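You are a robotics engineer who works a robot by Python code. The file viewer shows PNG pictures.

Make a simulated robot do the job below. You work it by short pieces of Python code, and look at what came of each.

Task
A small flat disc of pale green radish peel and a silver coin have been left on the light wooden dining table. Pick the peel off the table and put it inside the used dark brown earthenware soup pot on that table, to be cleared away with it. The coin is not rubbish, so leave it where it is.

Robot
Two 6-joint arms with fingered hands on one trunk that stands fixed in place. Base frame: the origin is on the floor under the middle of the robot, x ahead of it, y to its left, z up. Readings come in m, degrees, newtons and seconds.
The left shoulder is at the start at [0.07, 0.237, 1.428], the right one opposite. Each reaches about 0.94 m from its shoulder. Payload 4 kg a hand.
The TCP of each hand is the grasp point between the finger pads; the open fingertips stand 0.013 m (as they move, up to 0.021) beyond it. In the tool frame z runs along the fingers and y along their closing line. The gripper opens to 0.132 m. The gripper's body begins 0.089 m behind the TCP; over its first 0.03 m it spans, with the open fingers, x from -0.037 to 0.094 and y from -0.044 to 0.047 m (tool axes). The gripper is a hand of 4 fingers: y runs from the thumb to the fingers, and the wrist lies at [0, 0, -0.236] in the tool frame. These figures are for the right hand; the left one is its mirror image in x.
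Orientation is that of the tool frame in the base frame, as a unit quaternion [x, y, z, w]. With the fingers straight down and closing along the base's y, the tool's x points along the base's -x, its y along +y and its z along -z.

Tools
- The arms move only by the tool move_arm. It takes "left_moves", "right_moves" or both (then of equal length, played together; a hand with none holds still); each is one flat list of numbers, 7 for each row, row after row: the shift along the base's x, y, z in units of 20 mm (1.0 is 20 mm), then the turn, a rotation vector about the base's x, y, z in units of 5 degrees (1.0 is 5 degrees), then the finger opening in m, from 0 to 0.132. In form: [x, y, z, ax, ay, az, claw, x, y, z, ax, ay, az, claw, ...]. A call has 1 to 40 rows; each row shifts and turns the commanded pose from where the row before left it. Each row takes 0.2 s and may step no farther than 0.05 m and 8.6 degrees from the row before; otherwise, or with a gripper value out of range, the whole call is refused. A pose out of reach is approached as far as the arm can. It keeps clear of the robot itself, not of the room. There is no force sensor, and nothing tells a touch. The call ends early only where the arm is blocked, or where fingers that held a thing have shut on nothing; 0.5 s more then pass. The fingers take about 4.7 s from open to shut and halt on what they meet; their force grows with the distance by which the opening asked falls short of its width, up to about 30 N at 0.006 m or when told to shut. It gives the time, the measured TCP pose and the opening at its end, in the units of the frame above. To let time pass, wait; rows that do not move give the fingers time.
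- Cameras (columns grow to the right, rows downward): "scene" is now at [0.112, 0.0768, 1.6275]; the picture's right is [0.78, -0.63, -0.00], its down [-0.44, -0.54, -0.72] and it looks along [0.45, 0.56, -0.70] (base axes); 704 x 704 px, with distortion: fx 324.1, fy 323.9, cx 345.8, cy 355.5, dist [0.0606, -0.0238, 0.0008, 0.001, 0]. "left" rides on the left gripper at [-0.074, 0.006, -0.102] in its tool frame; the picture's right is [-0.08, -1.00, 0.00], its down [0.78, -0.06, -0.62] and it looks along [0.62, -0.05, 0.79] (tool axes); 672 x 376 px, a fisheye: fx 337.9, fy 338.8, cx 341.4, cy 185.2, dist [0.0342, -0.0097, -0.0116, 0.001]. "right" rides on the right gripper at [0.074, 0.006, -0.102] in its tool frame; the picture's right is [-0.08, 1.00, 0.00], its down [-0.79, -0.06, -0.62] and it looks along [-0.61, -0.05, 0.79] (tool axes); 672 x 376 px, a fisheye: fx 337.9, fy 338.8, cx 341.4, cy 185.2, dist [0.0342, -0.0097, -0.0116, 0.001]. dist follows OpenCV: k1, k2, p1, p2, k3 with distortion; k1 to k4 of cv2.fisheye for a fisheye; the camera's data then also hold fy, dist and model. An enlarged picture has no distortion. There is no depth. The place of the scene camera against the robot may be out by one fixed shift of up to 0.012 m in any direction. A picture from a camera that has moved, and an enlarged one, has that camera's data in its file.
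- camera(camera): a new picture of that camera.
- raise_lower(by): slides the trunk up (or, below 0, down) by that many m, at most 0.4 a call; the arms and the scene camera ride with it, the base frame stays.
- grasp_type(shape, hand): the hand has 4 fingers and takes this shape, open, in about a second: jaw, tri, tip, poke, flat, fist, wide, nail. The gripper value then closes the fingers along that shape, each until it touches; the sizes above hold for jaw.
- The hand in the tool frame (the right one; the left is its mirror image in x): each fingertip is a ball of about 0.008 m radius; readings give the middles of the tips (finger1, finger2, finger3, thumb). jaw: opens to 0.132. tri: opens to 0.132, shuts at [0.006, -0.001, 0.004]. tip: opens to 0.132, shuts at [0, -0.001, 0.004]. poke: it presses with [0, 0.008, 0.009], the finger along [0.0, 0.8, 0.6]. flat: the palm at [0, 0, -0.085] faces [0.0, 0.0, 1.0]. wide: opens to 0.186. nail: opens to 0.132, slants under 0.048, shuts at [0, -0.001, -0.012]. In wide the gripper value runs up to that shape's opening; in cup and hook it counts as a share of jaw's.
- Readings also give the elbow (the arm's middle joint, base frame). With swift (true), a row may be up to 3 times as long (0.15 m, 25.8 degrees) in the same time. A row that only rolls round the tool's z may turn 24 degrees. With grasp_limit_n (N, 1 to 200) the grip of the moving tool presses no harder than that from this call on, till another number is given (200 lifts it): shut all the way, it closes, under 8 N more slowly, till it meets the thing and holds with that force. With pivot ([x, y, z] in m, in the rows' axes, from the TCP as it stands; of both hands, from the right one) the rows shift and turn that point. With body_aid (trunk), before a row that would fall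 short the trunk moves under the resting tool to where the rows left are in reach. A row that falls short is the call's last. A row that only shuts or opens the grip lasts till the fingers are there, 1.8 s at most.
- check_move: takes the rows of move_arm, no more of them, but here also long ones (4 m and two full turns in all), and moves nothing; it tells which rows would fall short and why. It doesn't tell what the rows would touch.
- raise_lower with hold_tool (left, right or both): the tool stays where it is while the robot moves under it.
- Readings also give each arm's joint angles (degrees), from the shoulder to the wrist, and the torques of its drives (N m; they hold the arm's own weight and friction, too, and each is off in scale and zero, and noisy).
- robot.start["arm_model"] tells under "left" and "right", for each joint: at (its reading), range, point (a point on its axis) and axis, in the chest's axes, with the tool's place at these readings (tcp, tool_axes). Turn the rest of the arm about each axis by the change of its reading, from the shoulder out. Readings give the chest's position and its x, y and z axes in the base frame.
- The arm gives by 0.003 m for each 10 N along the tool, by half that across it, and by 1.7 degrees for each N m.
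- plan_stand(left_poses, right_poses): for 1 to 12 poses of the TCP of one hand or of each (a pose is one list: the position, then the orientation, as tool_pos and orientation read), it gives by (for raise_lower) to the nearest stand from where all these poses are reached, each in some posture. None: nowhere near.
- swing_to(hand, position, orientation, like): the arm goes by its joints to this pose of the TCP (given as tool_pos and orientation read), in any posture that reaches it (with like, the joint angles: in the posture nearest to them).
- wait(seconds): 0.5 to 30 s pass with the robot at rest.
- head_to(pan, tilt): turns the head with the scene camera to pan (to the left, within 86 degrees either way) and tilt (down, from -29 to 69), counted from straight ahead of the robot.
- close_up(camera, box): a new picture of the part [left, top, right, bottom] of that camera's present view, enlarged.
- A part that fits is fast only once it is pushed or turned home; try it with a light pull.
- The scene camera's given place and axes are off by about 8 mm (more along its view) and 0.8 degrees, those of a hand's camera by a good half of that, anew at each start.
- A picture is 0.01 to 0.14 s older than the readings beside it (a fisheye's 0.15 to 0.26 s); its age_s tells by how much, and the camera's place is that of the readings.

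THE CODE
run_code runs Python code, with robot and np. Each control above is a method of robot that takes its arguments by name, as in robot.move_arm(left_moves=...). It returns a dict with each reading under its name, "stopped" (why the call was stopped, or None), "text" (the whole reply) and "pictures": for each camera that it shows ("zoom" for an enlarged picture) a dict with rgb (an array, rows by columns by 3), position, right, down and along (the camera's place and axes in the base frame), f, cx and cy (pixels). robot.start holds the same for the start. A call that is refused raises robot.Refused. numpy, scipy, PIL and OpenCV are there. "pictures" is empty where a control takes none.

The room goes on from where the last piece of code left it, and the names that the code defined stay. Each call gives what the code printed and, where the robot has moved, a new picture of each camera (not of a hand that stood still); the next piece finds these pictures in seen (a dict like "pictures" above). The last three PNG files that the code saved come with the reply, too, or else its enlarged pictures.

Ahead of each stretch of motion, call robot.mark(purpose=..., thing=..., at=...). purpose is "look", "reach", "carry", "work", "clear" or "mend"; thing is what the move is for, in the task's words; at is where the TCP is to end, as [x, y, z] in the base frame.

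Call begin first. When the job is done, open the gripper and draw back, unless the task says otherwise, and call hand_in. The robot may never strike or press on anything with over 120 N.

Request:
begin()

```text
The code runs in /workdir/runs/start0.
clock: 0.0
left_tool_pos: [0.4483, 0.5215, 1.0386]
left_orientation: [0.0, 1.0, 0.0, 0.001]
left_grip_width: 0.1319
left_shape: jaw
left_fingertips: [[-0.0228, 0.0742, 0.0048], [0.0004, 0.0741, 0.0047], [0.0232, 0.0736, 0.0053], [-0.0005, -0.0762, 0.0038]]
left_joint angles: [2.1, 59.6, 0.0, 99.9, 60.3, -97.1, 98.6]
left_joint torques: [9.97, 15.43, -0.48, 3.72, 0.05, 0.07, -0.1]
left_elbow: [0.1092, 0.5476, 1.2472]
right_tool_pos: [0.6979, -0.2356, 1.1118]
right_orientation: [-0.001, 1.0, 0.0, 0.0]
right_grip_width: 0.1317
right_shape: jaw
right_fingertips: [[0.0231, 0.0744, 0.0053], [-0.0003, 0.0741, 0.0046], [-0.0228, 0.0747, 0.0049], [0.0004, -0.0747, 0.0038]]
right_joint angles: [52.8, 0.0, 0.0, 61.5, -0.1, -114.2, -90.1]
right_joint torques: [20.89, -0.3, 0.66, 5.38, -0.09, -0.1, 0.02]
right_elbow: [0.3738, -0.2385, 1.235]
trunk travel left (down, up): [-0.911, 0.029]
chest position: [0.0008, 0.0012, 1.4266]
chest axes: [[1.0, 0.0, -0.0003], [0.0, 1.0, -0.0001], [0.0003, 0.0001, 1.0]]
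head pan, tilt: [51.3, 44.1]
at 0 s; pictures: scene, right, left
```

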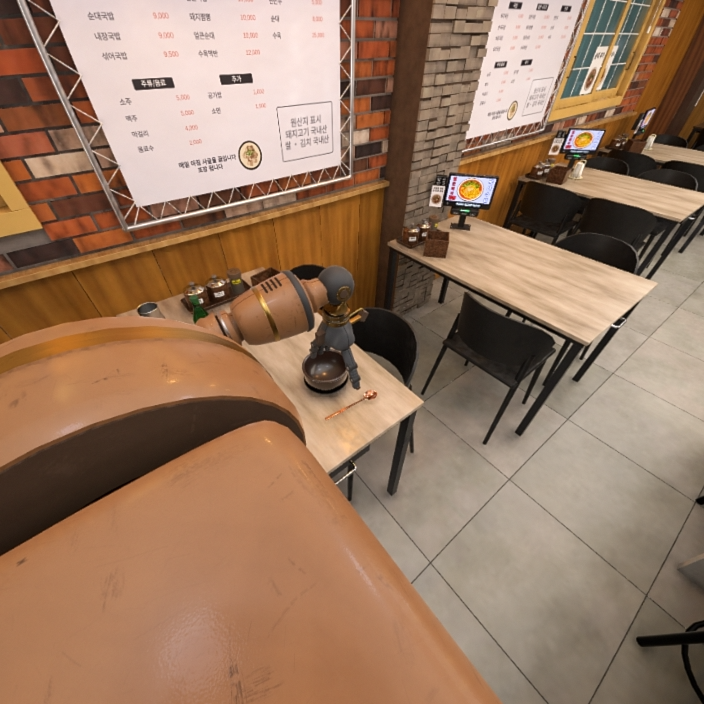

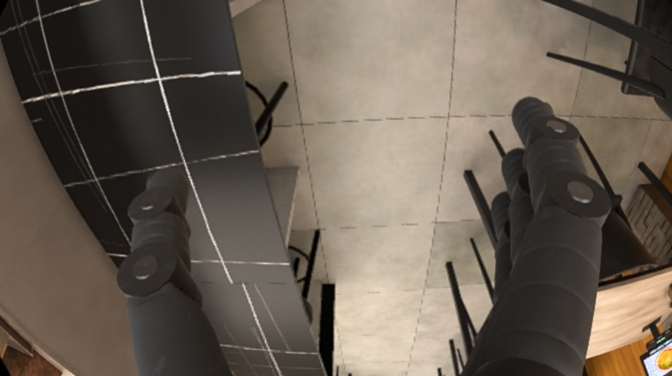

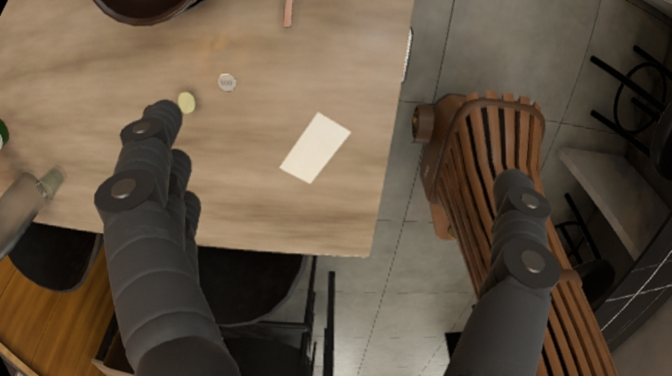

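```python
import json
s=robot.start
print(s.keys())
print(s['arm_model'])
for k,p in s['pictures'].items():
    print(k,{a:(b if a!='rgb' else b.shape) for a,b in p.items()})
z1=robot.close_up(camera='scene',box=[240,300,440,500])
z2=robot.close_up(camera='left',box=[140,40,280,140])
print(z1['text']);print(z2['text'])
for z in (z1,z2):
    print({a:(b if a!='rgb' else b.shape) for a,b in z['pictures']['zoom'].items()})
```

```text
dict_keys(['stopped', 'text', 'clock', 'left_tool_pos', 'left_orientation', 'left_grip_width', 'left_shape', 'left_fingertips', 'left_joint angles', 'left_joint torques', 'left_elbow', 'right_tool_pos', 'right_orientation', 'right_grip_width', 'right_shape', 'right_fingertips', 'right_joint angles', 'right_joint torques', 'right_elbow', 'trunk travel left (down, up)', 'chest position', 'chest axes', 'head pan, tilt', 'pictures', 'arm_model'])
{'left': {'at': [2.08, 59.63, 0.0, 99.93, 60.29, -97.06, 98.61], 'range': [[-66.0, 170.0], [-23.0, 147.0], [0.0, 0.0], [2.0, 144.0], [-164.0, 164.0], [-115.0, 115.0], [-172.0, 172.0]], 'point': [[0.0695, 0.1636, 0.0003], [0.0695, 0.2366, 0.0003], [0.0715, 0.3293, -0.054], [0.1074, 0.5458, -0.1796], [0.2206, 0.5561, -0.1815], [0.4485, 0.5216, -0.1529], [0.4485, 0.5216, -0.2079]], 'axis': [[0.0, -1.0, -0.0001], [0.9993, 0.0, 0.0366], [0.0, 0.0, 0.0], [0.0316, -0.5056, -0.8622], [-0.9812, 0.1487, -0.1231], [-0.1498, -0.9887, -0.0006], [-0.0003, -0.0006, 1.0]], 'slides': [False, False, False, False, False, False, False], 'tcp': [0.4486, 0.5217, -0.3893], 'tool_axes': [[-1.0, 0.0, -0.0003], [0.0, 1.0, 0.0006], [0.0003, 0.0006, -1.0]]}, 'right': {'at': [52.79, -0.02, 0.0, 61.46, -0.05, -114.25, -90.07], 'range': [[-66.0, 170.0], [-23.0, 147.0], [0.0, 0.0], [2.0, 144.0], [-164.0, 164.0], [-115.0, 115.0], [-172.0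, 172.0]], 'point': [[0.0695, -0.1639, 0.0003], [0.0695, -0.2369, 0.0003], [0.1552, -0.2368, -0.0647], [0.3739, -0.2367, -0.1915], [0.4864, -0.2367, -0.1751], [0.6982, -0.2367, -0.0796], [0.6982, -0.2367, -0.1346]], 'axis': [[0.0, -1.0, -0.0001], [-0.6045, 0.0001, -0.7966], [0.0, 0.0, 0.0], [0.0002, -1.0, -0.0003], [0.9116, 0.0001, 0.411], [-0.0001, -1.0, 0.0006], [0.0003, -0.0006, -1.0]], 'slides': [False, False, False, False, False, False, False], 'tcp': [0.6983, -0.2368, -0.3159], 'tool_axes': [[-1.0, -0.0012, -0.0003], [-0.0012, 1.0, -0.0006], [0.0003, -0.0006, -1.0]]}}
scene {'position': array([0.112 , 0.0768, 1.6275]), 'right': array([ 7.801e-01, -6.257e-01, -2.000e-04]), 'down': array([-0.4353, -0.5425, -0.7185]), 'along': array([ 0.4494,  0.5606, -0.6955]), 'f': 324.1, 'cx': 345.8, 'cy': 355.5, 'fy': 323.9, 'dist': array([ 0.0606, -0.0238,  0.0008,  0.001 ,  0.    ]), 'model': 'radial', 'age_s': 0.02, 'rgb': (704, 704, 3)}
right {'position': array([ 0.6259, -0.2312,  1.2132]), 'right': array([ 7.70e-02,  9.97e-01, -5.00e-04]), 'down': array([ 0.7841, -0.0602,  0.6177]), 'along': array([ 0.6159, -0.0479, -0.7864]), 'f': 337.9, 'cx': 341.4, 'cy': 185.2, 'fy': 338.8, 'dist': array([ 0.0342, -0.0097, -0.0116,  0.001 ]), 'model': 'fisheye', 'age_s': 0.194, 'rgb': (376, 672, 3)}
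left {'position': array([0.5237, 0.5273, 1.1407]), 'right': array([ 7.80e-02, -9.97e-01, -4.00e-04]), 'down': array([-0.7846, -0.0617,  0.6169]), 'along': array([-0.6151, -0.0479, -0.787 ]), 'f': 337.9, 'cx': 341.4, 'cy': 185.2, 'fy': 338.8, 'dist': array([ 0.0342, -0.0097, -0.0116,  0.001 ]), 'model': 'fisheye', 'age_s': 0.207, 'rgb': (376, 672, 3)}
3.54 times; it has an f, cx and cy of its own
3.73 times; it has an f, cx and cy of its own
{'position': array([0.112 , 0.0768, 1.6275]), 'right': array([ 7.801e-01, -6.257e-01, -2.000e-04]), 'down': array([-0.4353, -0.5425, -0.7185]), 'along': array([ 0.4494,  0.5606, -0.6955]), 'f': 1148.6, 'cx': 372.4, 'cy': 196.9, 'age_s': 0.02, 'rgb': (704, 704, 3)}
{'position': array([0.5237, 0.5273, 1.1407]), 'right': array([ 7.80e-02, -9.97e-01, -4.00e-04]), 'down': array([-0.7846, -0.0617,  0.6169]), 'along': array([-0.6151, -0.0479, -0.787 ]), 'f': 1259.7, 'cx': 904.3, 'cy': 746.4, 'age_s': 0.207, 'rgb': (672, 672, 3)}
at 0 s; pictures: 002_zoom.png, 003_zoom.png
```

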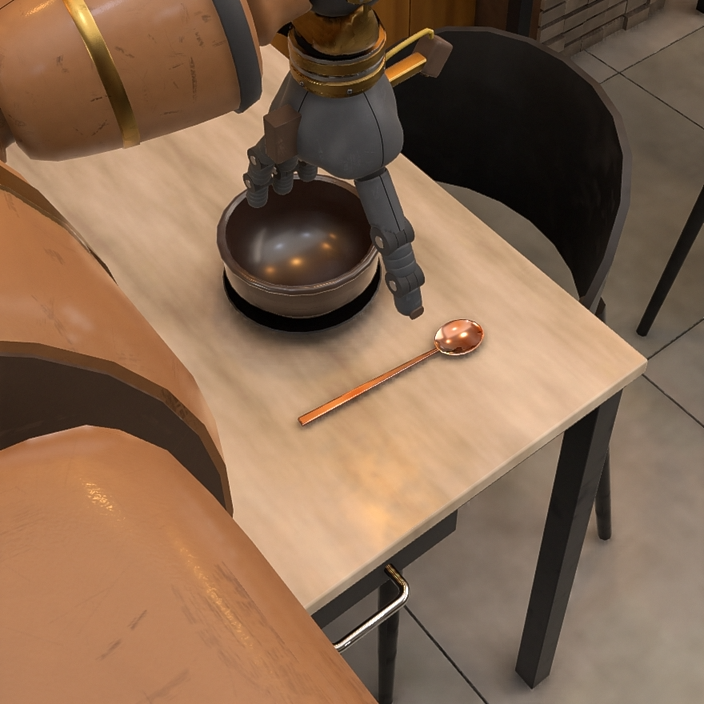

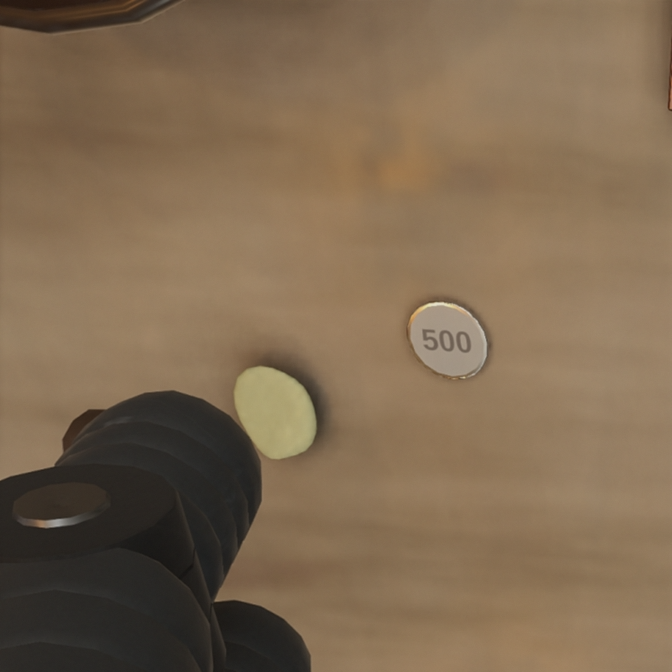

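```python
import cv2
from PIL import Image
def ray(p,u,v):
    m=p.get('model',None)
    K=np.array([[p['f'],0,p['cx']],[0,p.get('fy',p['f']),p['cy']],[0,0,1.]])
    pt=np.array([[[u,v]]],float)
    if m=='fisheye': x,y=cv2.fisheye.undistortPoints(pt,K,np.array(p['dist'],float))[0,0]
    elif m=='radial': x,y=cv2.undistortPoints(pt,K,np.array(p['dist'],float))[0,0]
    else: x,y=(u-p['cx'])/p['f'],(v-p['cy'])/p['f']
    d=np.array(p['right'])*x+np.array(p['down'])*y+np.array(p['along'])
    return np.array(p['position']),d/np.linalg.norm(d)
def onz(p,u,v,z):
    o,d=ray(p,u,v); return o+d*(z-o[2])/d[2]
def proj(p,X):
    q=np.array(X,float)-p['position']
    c=np.array([q@p['right'],q@p['down'],q@p['along']])
    K=np.array([[p['f'],0,p['cx']],[0,p.get('fy',p['f']),p['cy']],[0,0,1.]])
    m=p.get('model',None)
    if m=='fisheye': return cv2.fisheye.projectPoints(c.reshape(1,1,3),np.zeros(3),np.zeros(3),K,np.array(p['dist'],float))[0][0,0]
    if m=='radial': return cv2.projectPoints(c.reshape(1,1,3),np.zeros(3),np.zeros(3),K,np.array(p['dist'],float))[0][0,0]
    return np.array([p['cx']+p['f']*c[0]/c[2],p['cy']+p['f']*c[1]/c[2]])
def tri(rays):
    A=np.zeros((3,3));b=np.zeros(3)
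    for o,d in rays:
        M=np.eye(3)-np.outer(d,d);A+=M;b+=M@o
    X=np.linalg.solve(A,b)
    return X,[np.linalg.norm(np.cross(X-o,d)) for o,d in rays]
Z1=z1['pictures']['zoom'];Z2=z2['pictures']['zoom']
L0=s['pictures']['left'];S0=s['pictures']['scene']
print(tri([ray(Z1,301,421),ray(L0,287,26)]))
for z in (0.70,0.72,0.74,0.76):
    print(z,'peel',onz(Z2,275,412,z),'coin',onz(Z2,447,340,z),'spoon',onz(Z1,301,421,z),onz(L0,287,26,z))
    print('  edge',onz(Z1,647,361,z),onz(Z1,308,607,z),onz(L0,413,0,z),onz(L0,369,256,z))
z3=robot.close_up(camera='left',box=[70,0,330,100])
z4=robot.close_up(camera='left',box=[170,60,250,120])
Z3=z3['pictures']['zoom'];Z4=z4['pictures']['zoom']
```

```text
(array([0.44170896, 0.58484491, 0.76103551]), [np.float64(0.004165356569748872), np.float64(0.004165356569748889)])
0.7 peel [0.31702459 0.74359905 0.7       ] coin [0.34923482 0.67657528 0.7       ] spoon [0.46269799 0.62469435 0.7       ] [0.43161596 0.59019743 0.7       ]
  edge [0.77864558 0.46432934 0.7       ] [0.35579392 0.46843061 0.7       ] [0.47948122 0.43399912 0.7       ] [0.00309359 0.43079802 0.7       ]
0.72 peel [0.326404   0.73378289 0.72      ] coin [0.35715246 0.66980082 0.72      ] spoon [0.45513577 0.61287992 0.72      ] [0.43579495 0.58734299 0.72      ]
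  edge [0.76427047 0.45597291 0.72      ] [0.3505369  0.45998574 0.72      ] [0.48148797 0.43823333 0.72      ] [0.02671993 0.43517751 0.72      ]
0.74 peel [0.33578342 0.72396673 0.74      ] coin [0.3650701  0.66302636 0.74      ] spoon [0.44757355 0.60106548 0.74      ] [0.43997394 0.58448856 0.74      ]
  edge [0.74989536 0.44761648 0.74      ] [0.34527989 0.45154088 0.74      ] [0.48349473 0.44246754 0.74      ] [0.05034627 0.43955699 0.74      ]
0.76 peel [0.34516283 0.71415057 0.76      ] coin [0.37298774 0.6562519  0.76      ] spoon [0.44001133 0.58925105 0.76      ] [0.44415293 0.58163413 0.76      ]
  edge [0.73552026 0.43926005 0.76      ] [0.34002288 0.44309601 0.76      ] [0.48550148 0.44670176 0.76      ] [0.07397261 0.44393648 0.76      ]
at 0 s; pictures: 004_zoom.png, 005_zoom.png
```

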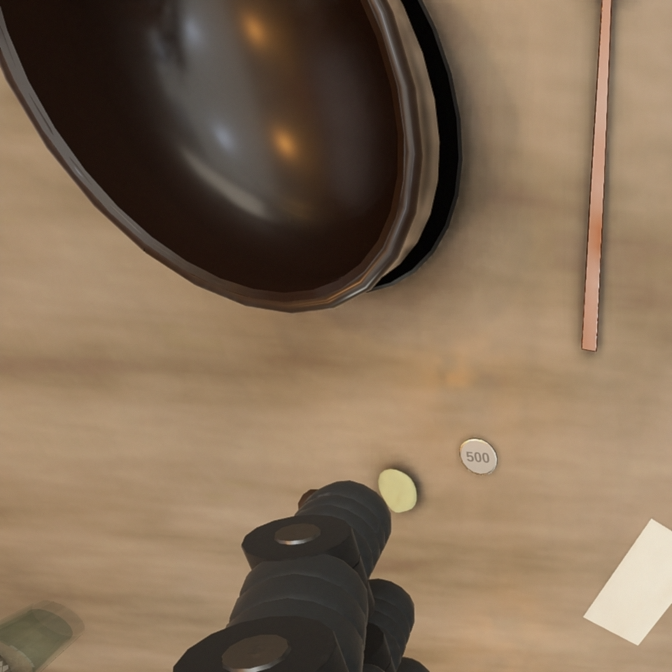

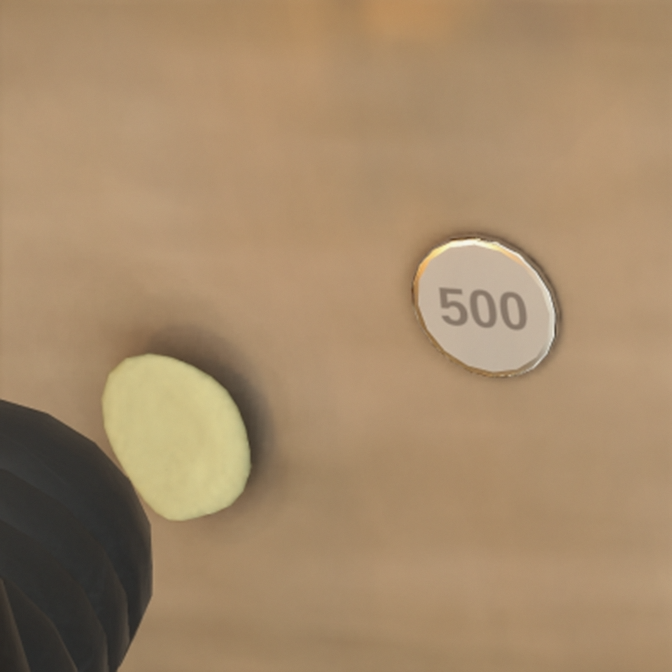

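```python
def peelmask(p,show=None):
    im=p['rgb'].astype(float)
    im=cv2.GaussianBlur(im,(0,0),1.0)
    R,G,B=im[...,0],im[...,1],im[...,2]
    m=((G/(R+1)>0.90)&(B/(G+1)<0.8)&(G>90)).astype(np.uint8)
    n,l,st,c=cv2.connectedComponentsWithStats(m)
    i=1+np.argmax(st[1:,4])
    cs,_=cv2.findContours((l==i).astype(np.uint8),cv2.RETR_EXTERNAL,cv2.CHAIN_APPROX_NONE)
    return max(cs,key=len)[:,0,:].astype(float)
def outline(p,c,z):
    return np.array([onz(p,u,v,z) for u,v in c])
def desc(P):
    e=cv2.fitEllipse((P[:,:2]*1000).astype(np.float32))
    w={a:round(float(np.ptp(P[:,:2]@np.array([np.cos(np.radians(a)),np.sin(np.radians(a))]))*1000),1) for a in range(0,180,15)}
    return e,w
c4=peelmask(Z4)
print(desc(outline(Z4,c4,0.757)))
coin=[(413,290),(420,260),(440,243),(472,235),(505,244),(535,268),(555,300),(560,325),(550,355),(530,371),(500,377),(465,368),(435,343),(418,315)]
print(desc(outline(Z4,coin,0.757)))
from scipy.optimize import least_squares
rimS=[(218,237),(222,215),(238,196),(228,267),(250,284),(290,294),(330,290),(360,276),(378,255),(350,183),(325,176)]
rimL=[(0,65),(40,135),(100,208),(160,262),(230,299),(290,311),(340,303),(385,262),(412,205),(422,140),(415,70),(392,5)]
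def res(x):
    return [np.linalg.norm(onz(p,u,v,x[2])[:2]-x[:2])-x[3] for p,pts in ((Z1,rimS),(Z3,rimL)) for u,v in pts]
r=least_squares(res,[0.5,0.7,0.83,0.08]);print(r.x,np.round(r.fun,4))
z5=robot.close_up(camera='left',box=[0,0,376,376])
z6=robot.close_up(camera='scene',box=[110,220,340,420])
```

```text
(((343.52606201171875, 715.37744140625), (24.6983585357666, 31.296558380126953), 82.76519012451172), {0: 31.4, 15: 30.0, 30: 29.0, 45: 27.6, 60: 26.3, 75: 25.3, 90: 24.8, 105: 25.5, 120: 27.8, 135: 29.9, 150: 31.3, 165: 31.8})
(((371.8097229003906, 656.8359985351562), (24.301288604736328, 25.010454177856445), 125.37043762207031), {0: 24.8, 15: 24.3, 30: 24.8, 45: 24.8, 60: 24.8, 75: 24.7, 90: 24.4, 105: 24.3, 120: 23.9, 135: 23.9, 150: 24.5, 165: 24.4})
[0.54297621 0.71620705 0.83425301 0.0795414 ] [ 0.0049  0.0076  0.0078  0.0037  0.0013 -0.0022 -0.0038 -0.0042 -0.0052
  0.0026  0.0034 -0.0085 -0.0076 -0.0064 -0.0037 -0.0018 -0.0002  0.0013
  0.0006  0.0016  0.0031  0.0036  0.0019]
at 0 s; pictures: 006_zoom.png, 007_zoom.png
```

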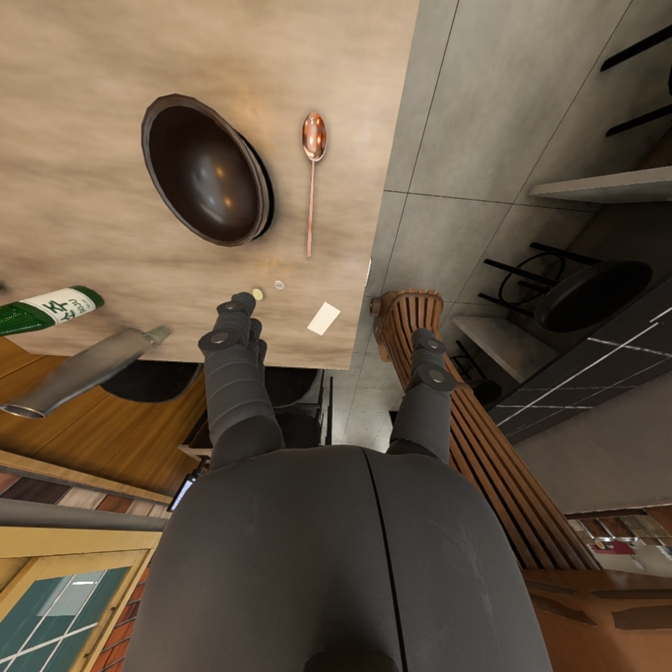

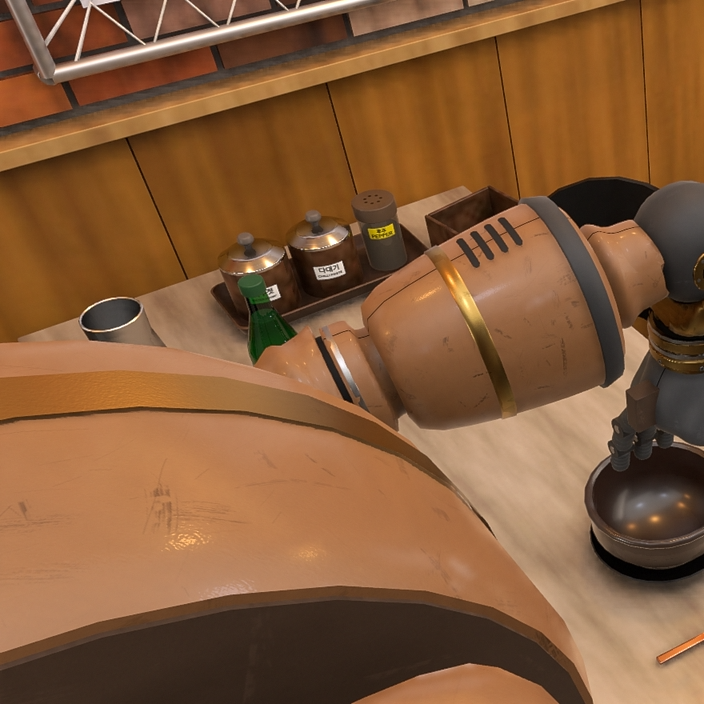

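```python
from scipy.spatial.transform import Rotation as Rot
Z5=z5['pictures']['zoom'];Z6=z6['pictures']['zoom']
print('cam in Z1',proj(Z1,L0['position']))
print('steel top',tri([ray(Z5,22,410),ray(Z6,111,315)]),'base',onz(Z5,155,336,0.75),'soju base',onz(Z5,90,298,0.75))
rim5=[(175,95),(150,105),(141,130),(147,168),(170,210),(200,237),(230,246),(255,235),(267,205),(260,170),(240,135),(205,105)]
def res(x):
    return [np.linalg.norm(onz(p,u,v,x[2])[:2]-x[:2])-x[3] for p,pts in ((Z1,rimS),(Z5,rim5)) for u,v in pts]
r=least_squares(res,[0.5,0.7,0.83,0.08]);print(r.x,np.round(r.fun,4))
for z in (0.81,0.83):
    print(z,desc(outline(Z5,rim5,z))[0],desc(outline(Z1,rimS,z))[0])
R0=Rot.from_quat([0,1,0,0])
q=(Rot.from_euler('z',-10,degrees=True)*R0).as_quat().tolist()
for poses in ([[0.343,0.715,0.745]+q],[[0.343,0.715,0.745]+q,[0.343,0.715,0.88]+q,[0.535,0.715,0.88]+q,[0.535,0.715,0.80]+q]):
    print(robot.plan_stand(left_poses=poses)['text'])
z7=robot.close_up(camera='right',box=[0,0,400,376])
```

```text
cam in Z1 [430.6880355   87.61964892]
steel top (array([0.15389768, 1.15925688, 0.98678842]), [np.float64(0.009608601094141866), np.float64(0.009608601094141843)]) base [0.17260623 1.0754263  0.75      ] soju base [0.29467979 1.16686893 0.75      ]
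[0.53728013 0.71000119 0.84211718 0.07722104] [ 0.0052  0.0082  0.0088  0.0038  0.0015 -0.0016 -0.0025 -0.0023 -0.0028
  0.0054  0.0059 -0.0029 -0.004  -0.0053 -0.007  -0.0074 -0.0069 -0.0059
 -0.0018  0.0052  0.0052  0.0028 -0.0015]
0.81 ((540.7615966796875, 723.5428466796875), (160.84613037109375, 169.41812133789062), 3.0007307529449463) ((554.665283203125, 742.0072021484375), (166.51275634765625, 167.0665740966797), 155.42713928222656)
0.83 ((539.7297973632812, 711.6744995117188), (151.1185302734375, 159.172119140625), 3.0007004737854004) ((543.8355102539062, 725.7330322265625), (162.4390106201172, 162.9793243408203), 155.42816162109375)
by: -0.2
by: None
at 0 s; pictures: scene, 010_zoom.png
```

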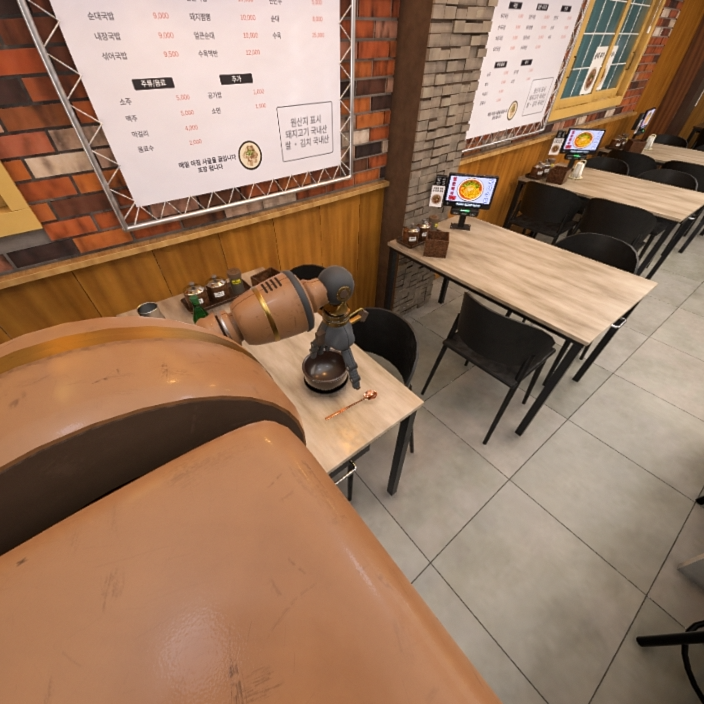

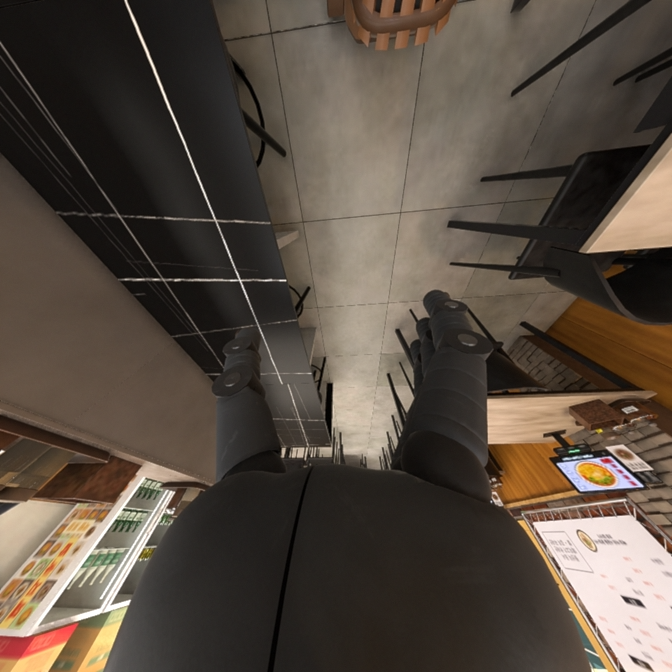

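```python
Z7=z7['pictures']['zoom']
for z in (0.75,0.85,0.95,1.0,1.05):
    print(z,[np.round(onz(Z7,u,v,z),3) for u,v in ((213,0),(275,228),(300,322))])
z8=robot.close_up(camera='left',box=[540,100,672,376]);Z8=z8['pictures']['zoom']
def Rtilt(yaw,t,az=46):
    # fingers lean outward toward azimuth az
    ax=np.array([np.sin(np.radians(az)),-np.cos(np.radians(az)),0])
    return Rot.from_rotvec(ax*np.radians(t))*Rot.from_euler('z',yaw,degrees=True)*R0
for t in (0,10,15,20,25,30):
    qq=Rtilt(-10,t).as_quat().tolist()
    print(t,Rtilt(-10,t).apply([0,0,1]).round(2),[robot.plan_stand(left_poses=[[0.343,0.715,0.745]+q,[0.535,0.712,zz]+qq])['text'] for zz in (0.81,0.84)])
```

```text
0.75 [array([ 0.379, -0.385,  0.75 ]), array([ 0.644, -0.382,  0.75 ]), array([ 0.918, -0.38 ,  0.75 ])]
0.85 [array([ 0.432, -0.352,  0.85 ]), array([ 0.64 , -0.349,  0.85 ]), array([ 0.855, -0.348,  0.85 ])]
0.95 [array([ 0.486, -0.319,  0.95 ]), array([ 0.636, -0.317,  0.95 ]), array([ 0.792, -0.316,  0.95 ])]
1.0 [array([ 0.512, -0.302,  1.   ]), array([ 0.634, -0.3  ,  1.   ]), array([ 0.76, -0.3 ,  1.  ])]
1.05 [array([ 0.539, -0.285,  1.05 ]), array([ 0.632, -0.284,  1.05 ]), array([ 0.729, -0.284,  1.05 ])]
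0 [ 0.  0. -1.] ['by: None', 'by: None']
10 [ 0.12  0.12 -0.98] ['by: -0.2', 'by: -0.2']
15 [ 0.18  0.19 -0.97] ['by: -0.2', 'by: -0.2']
20 [ 0.24  0.25 -0.94] ['by: -0.2', 'by: -0.2']
25 [ 0.29  0.3  -0.91] ['by: -0.2', 'by: -0.2']
30 [ 0.35  0.36 -0.87] ['by: -0.2', 'by: -0.2']
at 0 s; pictures: scene, 012_zoom.png
```

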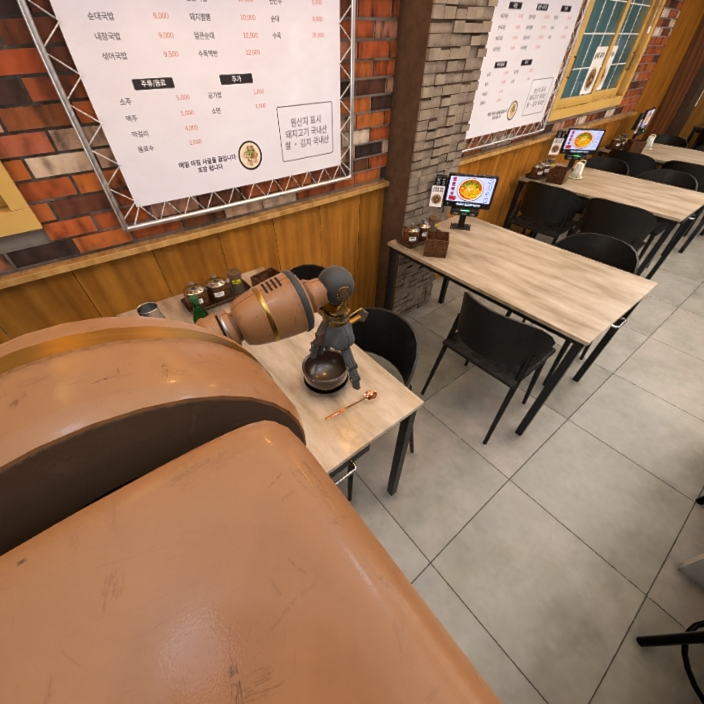

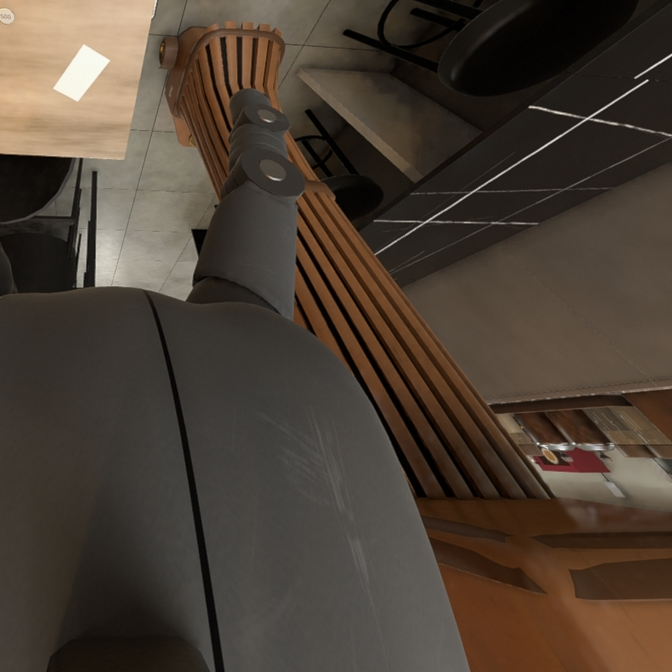

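```python
for z in (0.7,0.75,0.8,0.85,0.95):
    print(z,[np.round(onz(Z8,u,v,z),3) for u,v in ((530,107),(412,192),(375,221))])
def rows_to(p0,Ra,p1,Rb,n,g):
    d=(np.array(p1)-np.array(p0))/n/0.02
    rv=np.degrees((Rb*Ra.inv()).as_rotvec())/n/5
    return [float(x) for _ in range(n) for x in (*d,*rv,g)]
Rg=Rot.from_euler('z',-10,degrees=True)*R0
print(robot.check_move(left_moves=rows_to(s['left_tool_pos'],R0,[0.343,0.715,1.04],Rg,6,0.04))['text'])
```

```text
0.7 [array([ 0.237, -0.413,  0.7  ]), array([-0.078, -0.411,  0.7  ]), array([-0.241, -0.421,  0.7  ])]
0.75 [array([ 0.27 , -0.306,  0.75 ]), array([-0.01 , -0.305,  0.75 ]), array([-0.154, -0.313,  0.75 ])]
0.8 [array([ 0.302, -0.199,  0.8  ]), array([ 0.059, -0.198,  0.8  ]), array([-0.067, -0.206,  0.8  ])]
0.85 [array([ 0.335, -0.093,  0.85 ]), array([ 0.127, -0.092,  0.85 ]), array([ 0.02 , -0.098,  0.85 ])]
0.95 [array([0.4  , 0.121, 0.95 ]), array([0.263, 0.121, 0.95 ]), array([0.193, 0.117, 0.95 ])]
left hand would fall short: row 3, 4, 5, 6 (row 3: the arm can't take that pose from this posture; short by 0.031 m and 1.0 degrees; the last pose is in reach with the trunk moved by -0.4 m; with body_aid the robot looks for a place from which the rows are in reach)
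left fingertips at the last pose, as now bent (base frame): [[0.379, 0.784, 1.035], [0.357, 0.788, 1.035], [0.334, 0.792, 1.035], [0.331, 0.64, 1.035]]
at 0 s; pictures: scene
```

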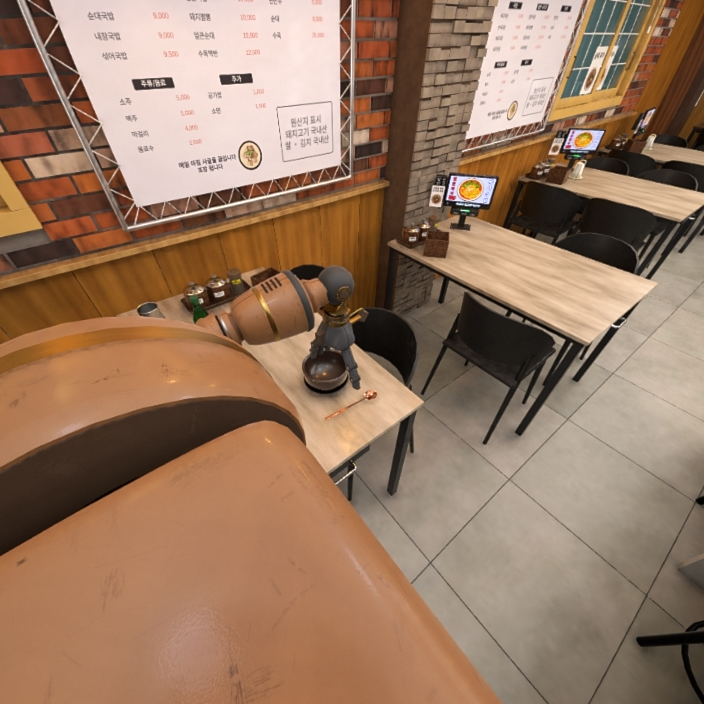

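```python
M=s['arm_model']['left']
def fk(qd,chest):
    Rm=np.eye(3);t=np.zeros(3)
    for i in range(7):
        a=np.array(M['axis'][i])
        if not a.any(): continue
        Ri=Rot.from_rotvec(a/np.linalg.norm(a)*np.radians(qd[i]-M['at'][i])).as_matrix()
        p=np.array(M['point'][i])
        t=t+Rm@(p-Ri@p);Rm=Rm@Ri
    return Rm@np.array(M['tcp'])+t+chest,Rm@np.array(M['tool_axes']).T
idx=[0,1,3,4,5,6]
def ik(p,Rr,chest,q0):
    def f(x):
        qd=np.zeros(7);qd[idx]=x
        P,Rm=fk(qd,chest)
        return np.r_[P-p,0.2*(Rot.from_matrix(Rm)*Rr.inv()).as_rotvec()]
    rg=np.array(M['range'])[idx]
    r=least_squares(f,np.array(q0)[idx],bounds=(rg[:,0],rg[:,1]))
    qd=np.zeros(7);qd[idx]=r.x
    return qd,np.linalg.norm(r.fun)
for by in (-0.06,-0.08,-0.10,-0.12):
    ch=np.array(s['chest position'])+[0,0,by]
    qd=np.array(M['at']);print('by',by)
    for p,Rr in (([0.448,0.5215,1.0386+by],R0),([0.39,0.62,0.91],Rg),([0.343,0.715,0.85],Rg),([0.343,0.715,0.74],Rg),([0.343,0.715,0.80],Rg),([0.40,0.715,0.88],Rtilt(-10,8)),([0.47,0.715,0.89],Rtilt(-10,15)),([0.535,0.712,0.87],Rtilt(-10,18)),([0.54,0.714,0.79],Rtilt(-10,18))):
        qd,e=ik(np.array(p),Rr,ch,qd);print('  ',p,qd.round(0),round(e,4))
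```

```text
by -0.06
   [0.448, 0.5215, 0.9785999999999999] [  2.  60.   0. 100.  61. -97.  99.] 0.0
   [0.39, 0.62, 0.91] [-18.  74.   0.  89.  74. -72.  79.] 0.0
   [0.343, 0.715, 0.85] [-15.  67.   0.  67.  74. -68.  58.] 0.0
   [0.343, 0.715, 0.74] [  4.  49.   0.  43.  56. -65.  42.] 0.0
   [0.343, 0.715, 0.8] [ -6.  58.   0.  58.  65. -68.  52.] 0.0
   [0.4, 0.715, 0.88] [-10.  67.   0.  72.  67. -66.  64.] 0.0
   [0.47, 0.715, 0.89] [  4.  58.   0.  68.  51. -70.  64.] 0.0
   [0.535, 0.712, 0.87] [ 21.  47.   0.  55.  36. -68.  57.] 0.0
   [0.54, 0.714, 0.79] [ 31.  39.   0.  30.  31. -54.  47.] 0.0
by -0.08
   [0.448, 0.5215, 0.9586] [  2.  60.   0. 100.  61. -97.  99.] 0.0
   [0.39, 0.62, 0.91] [-24.  82.   0.  91.  81. -67.  81.] 0.0
   [0.343, 0.715, 0.85] [-19.  72.   0.  70.  79. -66.  60.] 0.0
   [0.343, 0.715, 0.74] [  1.  52.   0.  49.  59. -67.  46.] 0.0
   [0.343, 0.715, 0.8] [ -9.  61.   0.  62.  68. -69.  54.] 0.0
   [0.4, 0.715, 0.88] [-13.  71.   0.  75.  71. -65.  66.] 0.0
   [0.47, 0.715, 0.89] [  3.  60.   0.  71.  53. -71.  65.] 0.0
   [0.535, 0.712, 0.87] [ 20.  48.   0.  58.  37. -71.  58.] 0.0
   [0.54, 0.714, 0.79] [ 28.  41.   0.  38.  32. -59.  50.] 0.0
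by -0.1
   [0.448, 0.5215, 0.9386] [  2.  60.   0. 100.  61. -97.  99.] 0.0
   [0.39, 0.62, 0.91] [-29.  90.   0.  91.  89. -62.  81.] 0.0044
   [0.343, 0.715, 0.85] [-25.  78.   0.  73.  86. -63.  61.] 0.0
   [0.343, 0.715, 0.74] [ -3.  55.   0.  54.  62. -68.  49.] 0.0
   [0.343, 0.715, 0.8] [-13.  65.   0.  66.  72. -68.  56.] 0.0
   [0.4, 0.715, 0.88] [-18.  76.   0.  77.  76. -63.  68.] 0.0
   [0.47, 0.715, 0.89] [  2.  63.   0.  73.  55. -72.  67.] 0.0
   [0.535, 0.712, 0.87] [ 19.  50.   0.  61.  39. -73.  59.] 0.0
   [0.54, 0.714, 0.79] [ 25.  43.   0.  44.  33. -62.  52.] 0.0
by -0.12
   [0.448, 0.5215, 0.9186] [  2.  60.   0. 100.  61. -97.  99.] 0.0
   [0.39, 0.62, 0.91] [-26.  90.   0.  91.  90. -66.  81.] 0.0107
   [0.343, 0.715, 0.85] [-39.  90.   0.  75. 102. -53.  61.] 0.0016
   [0.343, 0.715, 0.74] [ -6.  58.   0.  58.  65. -68.  52.] 0.0
   [0.343, 0.715, 0.8] [-17.  69.   0.  69.  77. -67.  59.] 0.0
   [0.4, 0.715, 0.88] [-26.  85.   0.  79.  85. -57.  70.] 0.0
   [0.47, 0.715, 0.89] [  1.  66.   0.  75.  58. -72.  68.] 0.0
   [0.535, 0.712, 0.87] [ 19.  52.   0.  64.  40. -75.  61.] 0.0
   [0.54, 0.714, 0.79] [ 24.  44.   0.  49.  34. -65.  54.] 0.0
at 0 s; pictures: none, as the robot has not moved
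```

```python
def path_rows(P,Rs,G):
    out=[]
    for i in range(1,len(P)):
        out+=[*((np.array(P[i])-np.array(P[i-1]))/0.02),*(np.degrees((Rs[i]*Rs[i-1].inv()).as_rotvec())/5),G[i]]
    return [float(x) for x in out]
def line(p0,Ra,p1,Rb,n,g):
    u=np.linspace(0,1,n+1);u=0.5*u+0.5*(3*u**2-2*u**3)
    rv=(Rb*Ra.inv()).as_rotvec()
    return path_rows([np.array(p0)+(np.array(p1)-np.array(p0))*a for a in u],[Rot.from_rotvec(rv*a)*Ra for a in u],[g]*(n+1))
def show(r):
    for k in ('stopped','clock','left_tool_pos','left_orientation','left_grip_width','left_fingertips','left_joint angles','left_joint torques','chest position'): print(k,r.get(k))
H=np.array([0.340,0.717,0.845])
robot.mark(purpose='reach',thing='radish peel',at=H.tolist())
r=robot.raise_lower(by=-0.08)
r=robot.grasp_type(shape='nail',hand='left');show(r)
mv=line(r['left_tool_pos'],Rot.from_quat(r['left_orientation']),H,Rg,12,0.038)
c=robot.check_move(left_moves=mv);print(c['text'])
if 'fall short' not in c['text'] or 'would fall short' not in c['text']:
    r=robot.move_arm(left_moves=mv);show(r)
```

```text
stopped None
clock 2.4
left_tool_pos [0.4489, 0.5215, 0.9579]
left_orientation [0.0, 1.0, 0.0, 0.001]
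left_grip_width 0.132
left_fingertips [[-0.0232, 0.1006, -0.0102], [0.0004, 0.0741, 0.0047], [0.0233, 0.1001, -0.0099], [-0.0005, -0.0762, 0.0038]]
left_joint angles [2.1, 59.6, 0.0, 99.9, 60.2, -97.1, 98.6]
left_joint torques [10.08, 15.09, -0.29, 3.62, 0.01, 0.08, -0.11]
chest position [0.0007, 0.0002, 1.3479]
every row is in reach
left fingertips at the last pose, as now bent (base frame): [[0.38, 0.812, 0.855], [0.353, 0.79, 0.841], [0.335, 0.82, 0.856], [0.327, 0.643, 0.841]]
stopped None
clock 5.3
left_tool_pos [0.3417, 0.7187, 0.846]
left_orientation [0.086, 0.996, -0.003, -0.001]
left_grip_width 0.038
left_fingertips [[-0.0225, 0.1031, -0.0139], [-0.0001, 0.0273, -0.0113], [0.0238, 0.1035, -0.0129], [-0.0003, -0.0294, -0.0127]]
left_joint angles [-17.1, 70.2, 0.0, 68.4, 78.1, -67.0, 57.8]
left_joint torques [5.86, 19.97, -0.73, 0.64, 0.12, 0.2, -0.12]
chest position [0.0006, 0.0004, 1.3479]
at 5 s; pictures: scene, right, left
```

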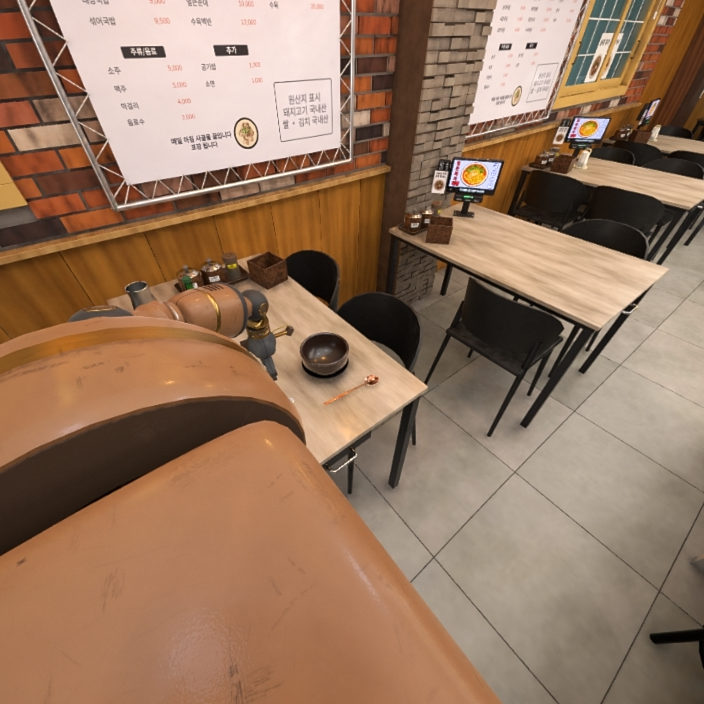

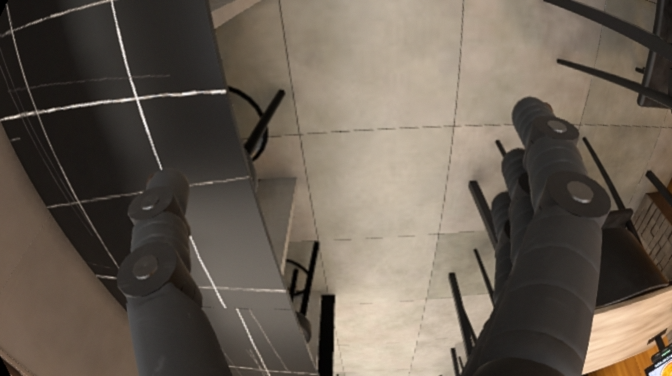

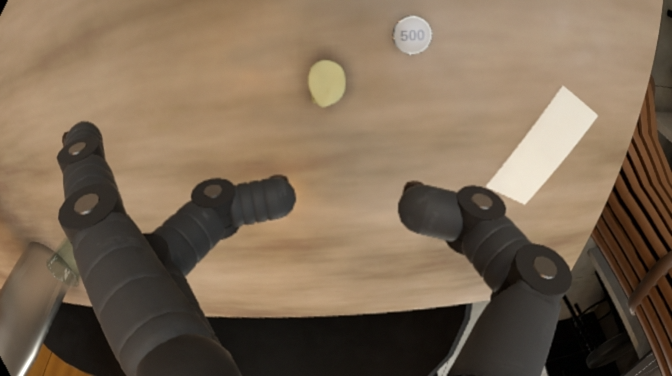

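```python
rr=robot.camera(camera='left');L1=rr['pictures']['left'];print(rr['text'])
print({a:b for a,b in L1.items() if a!='rgb'})
ZA=robot.close_up(camera='left',box=[290,5,440,125])['pictures']['zoom']
ZB=robot.close_up(camera='left',box=[470,70,620,220])['pictures']['zoom']
ZC=robot.close_up(camera='left',box=[240,130,460,270])['pictures']['zoom']
cA=peelmask(ZA)
for z in (0.74,0.75,0.76):
    print(z,desc(outline(ZA,cA,z)),desc(outline(Z4,c4,z))[0])
```

```text
taken
{'position': array([0.4133, 0.711 , 0.9492]), 'right': array([-0.0964, -0.9954,  0.0042]), 'down': array([-0.7813,  0.0782,  0.6192]), 'along': array([-0.6167,  0.0565, -0.7852]), 'f': 337.9, 'cx': 341.4, 'cy': 185.2, 'fy': 338.8, 'dist': array([ 0.0342, -0.0097, -0.0116,  0.001 ]), 'model': 'fisheye', 'age_s': 0.202}
0.74 (((333.86114501953125, 726.9323120117188), (23.72628402709961, 32.5890998840332), 83.38977813720703), {0: 32.6, 15: 31.1, 30: 29.7, 45: 27.8, 60: 25.9, 75: 24.4, 90: 23.8, 105: 25.0, 120: 27.9, 135: 30.4, 150: 32.1, 165: 32.9}) ((335.5433654785156, 723.7102661132812), (25.792631149291992, 32.683162689208984), 82.76517486572266)
0.75 (((337.6584167480469, 726.1707153320312), (22.59214210510254, 31.03131103515625), 83.3897705078125), {0: 31.0, 15: 29.6, 30: 28.2, 45: 26.4, 60: 24.7, 75: 23.2, 90: 22.7, 105: 23.8, 120: 26.6, 135: 29.0, 150: 30.6, 165: 31.3}) ((340.2390441894531, 718.80859375), (25.14893913269043, 31.867511749267578), 82.76521301269531)
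0.76 (((341.4556579589844, 725.4091186523438), (21.457998275756836, 29.473512649536133), 83.38976287841797), {0: 29.5, 15: 28.1, 30: 26.8, 45: 25.1, 60: 23.4, 75: 22.1, 90: 21.6, 105: 22.6, 120: 25.2, 135: 27.5, 150: 29.0, 165: 29.8}) ((344.93475341796875, 713.9069213867188), (24.505250930786133, 31.051862716674805), 82.76519775390625)
at 5 s; pictures: 034_zoom.png, 035_zoom.png, 036_zoom.png
```

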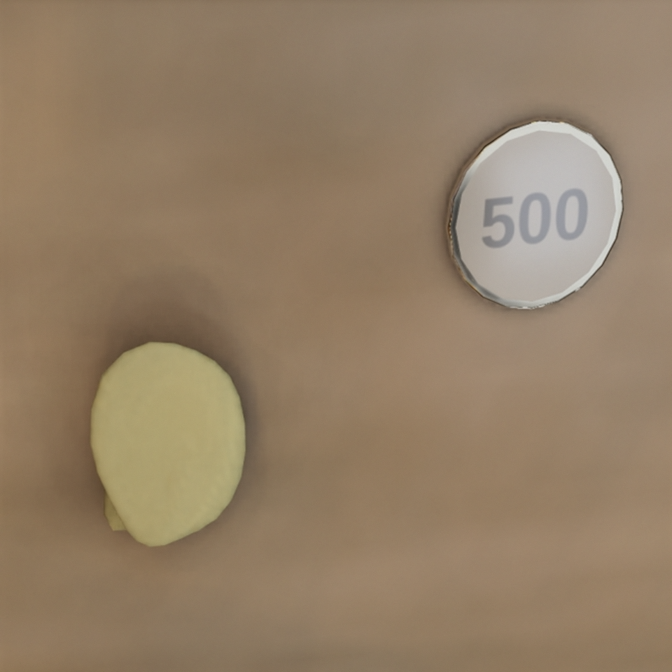

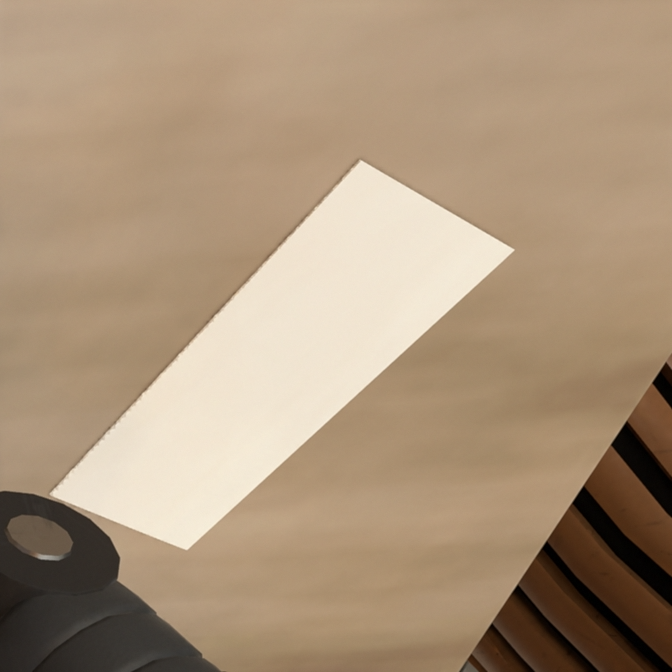

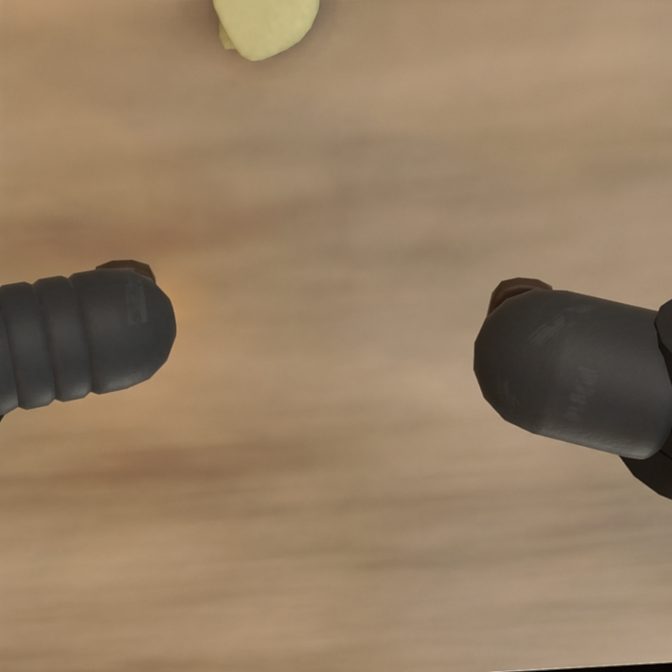

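```python
def quad(p,approx):
    g=cv2.GaussianBlur(p['rgb'][...,2].astype(np.float32),(0,0),0.7)
    from scipy.ndimage import map_coordinates
    A=np.array(approx,float);N=[]
    for i in range(4):
        a,b=A[i],A[(i+1)%4];d=(b-a)/np.linalg.norm(b-a);n=np.array([-d[1],d[0]]);ds=[]
        for t in np.linspace(0.2,0.8,15):
            c=a+(b-a)*t;ss=np.linspace(-4,4,81)
            v=map_coordinates(g,[c[1]+ss*n[1],c[0]+ss*n[0]],order=1)
            w=np.abs(np.gradient(v))**2
            e=c+n*(w@ss)/w.sum();ds.append(ray(p,*e)[1])
        N.append(np.linalg.svd(np.array(ds))[2][-1])
    out=[]
    for i in range(4):
        d=np.cross(N[i-1],N[i]);d/=np.linalg.norm(d)
        out.append((np.array(p['position']),d if d[2]<0 else -d))
    return out
n0=quad(L0,[(318,112),(351,132),(309,184),(280,167)])
n1=quad(ZB,[(360,160),(515,250),(187,550),(51,494)])
for a,b in zip(n0,n1): print(tri([a,b]))
coinA=[(447,225),(455,185),(480,148),(510,127),(545,119),(580,126),(608,152),(622,190),(620,228),(602,267),(572,295),(530,309),(495,303),(460,272)]
def cen(p,pts,z=0.75):
    e=desc(outline(p,pts,z))[0];X=np.array([e[0][0]/1000,e[0][1]/1000,z]);d=X-p['position'];print(e)
    return np.array(p['position']),d/np.linalg.norm(d)
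k0=cen(Z4,coin);k1=cen(ZA,coinA);print('coin',tri([k0,k1]))
p0=cen(Z4,c4);p1=cen(ZA,cA);print('peel',tri([p0,p1]))
print(rr.keys())
Rt=Rot.from_quat(r['left_orientation'])
# tool pose as implied by the camera data
def camR(p): return np.array([p['right'],p['down'],p['along']]).T
Rs0=Rot.from_quat(s['left_orientation']).as_matrix()
Rtc=Rs0.T@camR(L0);ttc=Rs0.T@(L0['position']-np.array(s['left_tool_pos']));print(Rtc,ttc)
print(Rt.as_matrix().T@camR(L1),Rt.as_matrix().T@(L1['position']-np.array(r['left_tool_pos'])))
for i in (1,3): print(proj(ZC,np.array(r['left_tool_pos'])+Rt.apply(r['left_fingertips'][i])))
ZD=robot.close_up(camera='left',box=[280,45,375,125])['pictures']['zoom']
ZE=robot.close_up(camera='scene',box=[230,290,380,440])['pictures']['zoom']
```

```text
(array([0.32121328, 0.54381968, 0.72568754]), [np.float64(0.0012965914349654449), np.float64(0.0012965914349654171)])
(array([0.29362757, 0.49609006, 0.72577228]), [np.float64(0.0011225053209693806), np.float64(0.0011225053209693203)])
(array([0.19800072, 0.55160748, 0.72663376]), [np.float64(0.001315235529526067), np.float64(0.0013152355295260115)])
(array([0.22582955, 0.59974384, 0.72757862]), [np.float64(0.0009480891728496387), np.float64(0.0009480891728496099)])
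((369.0387268066406, 659.1991577148438), (24.74462890625, 25.46672248840332), 125.3718490600586)
((364.2604675292969, 672.6968383789062), (23.626911163330078, 24.203868865966797), 121.83098602294922)
coin (array([0.35833268, 0.66786111, 0.72412109]), [np.float64(0.0004463334732104353), np.float64(0.0004463334732104967)])
((340.2390441894531, 718.80859375), (25.14893913269043, 31.867511749267578), 82.76521301269531)
((337.6584167480469, 726.1707153320312), (22.59214210510254, 31.03131103515625), 83.3897705078125)
peel (array([0.331293  , 0.72762144, 0.73198761]), [np.float64(0.00045265044127056433), np.float64(0.0004526504412705524)])
dict_keys(['stopped', 'text', 'taken', 'pictures'])
[[-7.79990440e-02  7.83364632e-01  6.16672768e-01]
 [-9.97000000e-01 -6.17000000e-02 -4.79000000e-02]
 [ 5.55999044e-04 -6.18467965e-01  7.85768227e-01]] [-0.07560405  0.0058     -0.101949  ]
[[-0.07564932  0.78405405  0.6160967 ]
 [-0.99719889 -0.06068664 -0.04521256]
 [ 0.00182264 -0.61768111  0.78640375]] [-0.07170764  0.00405187 -0.10333289]
[ 66.57769609 271.58313197]
[543.25249058 306.55546352]
at 5 s; pictures: 037_zoom.png, 038_zoom.png
```

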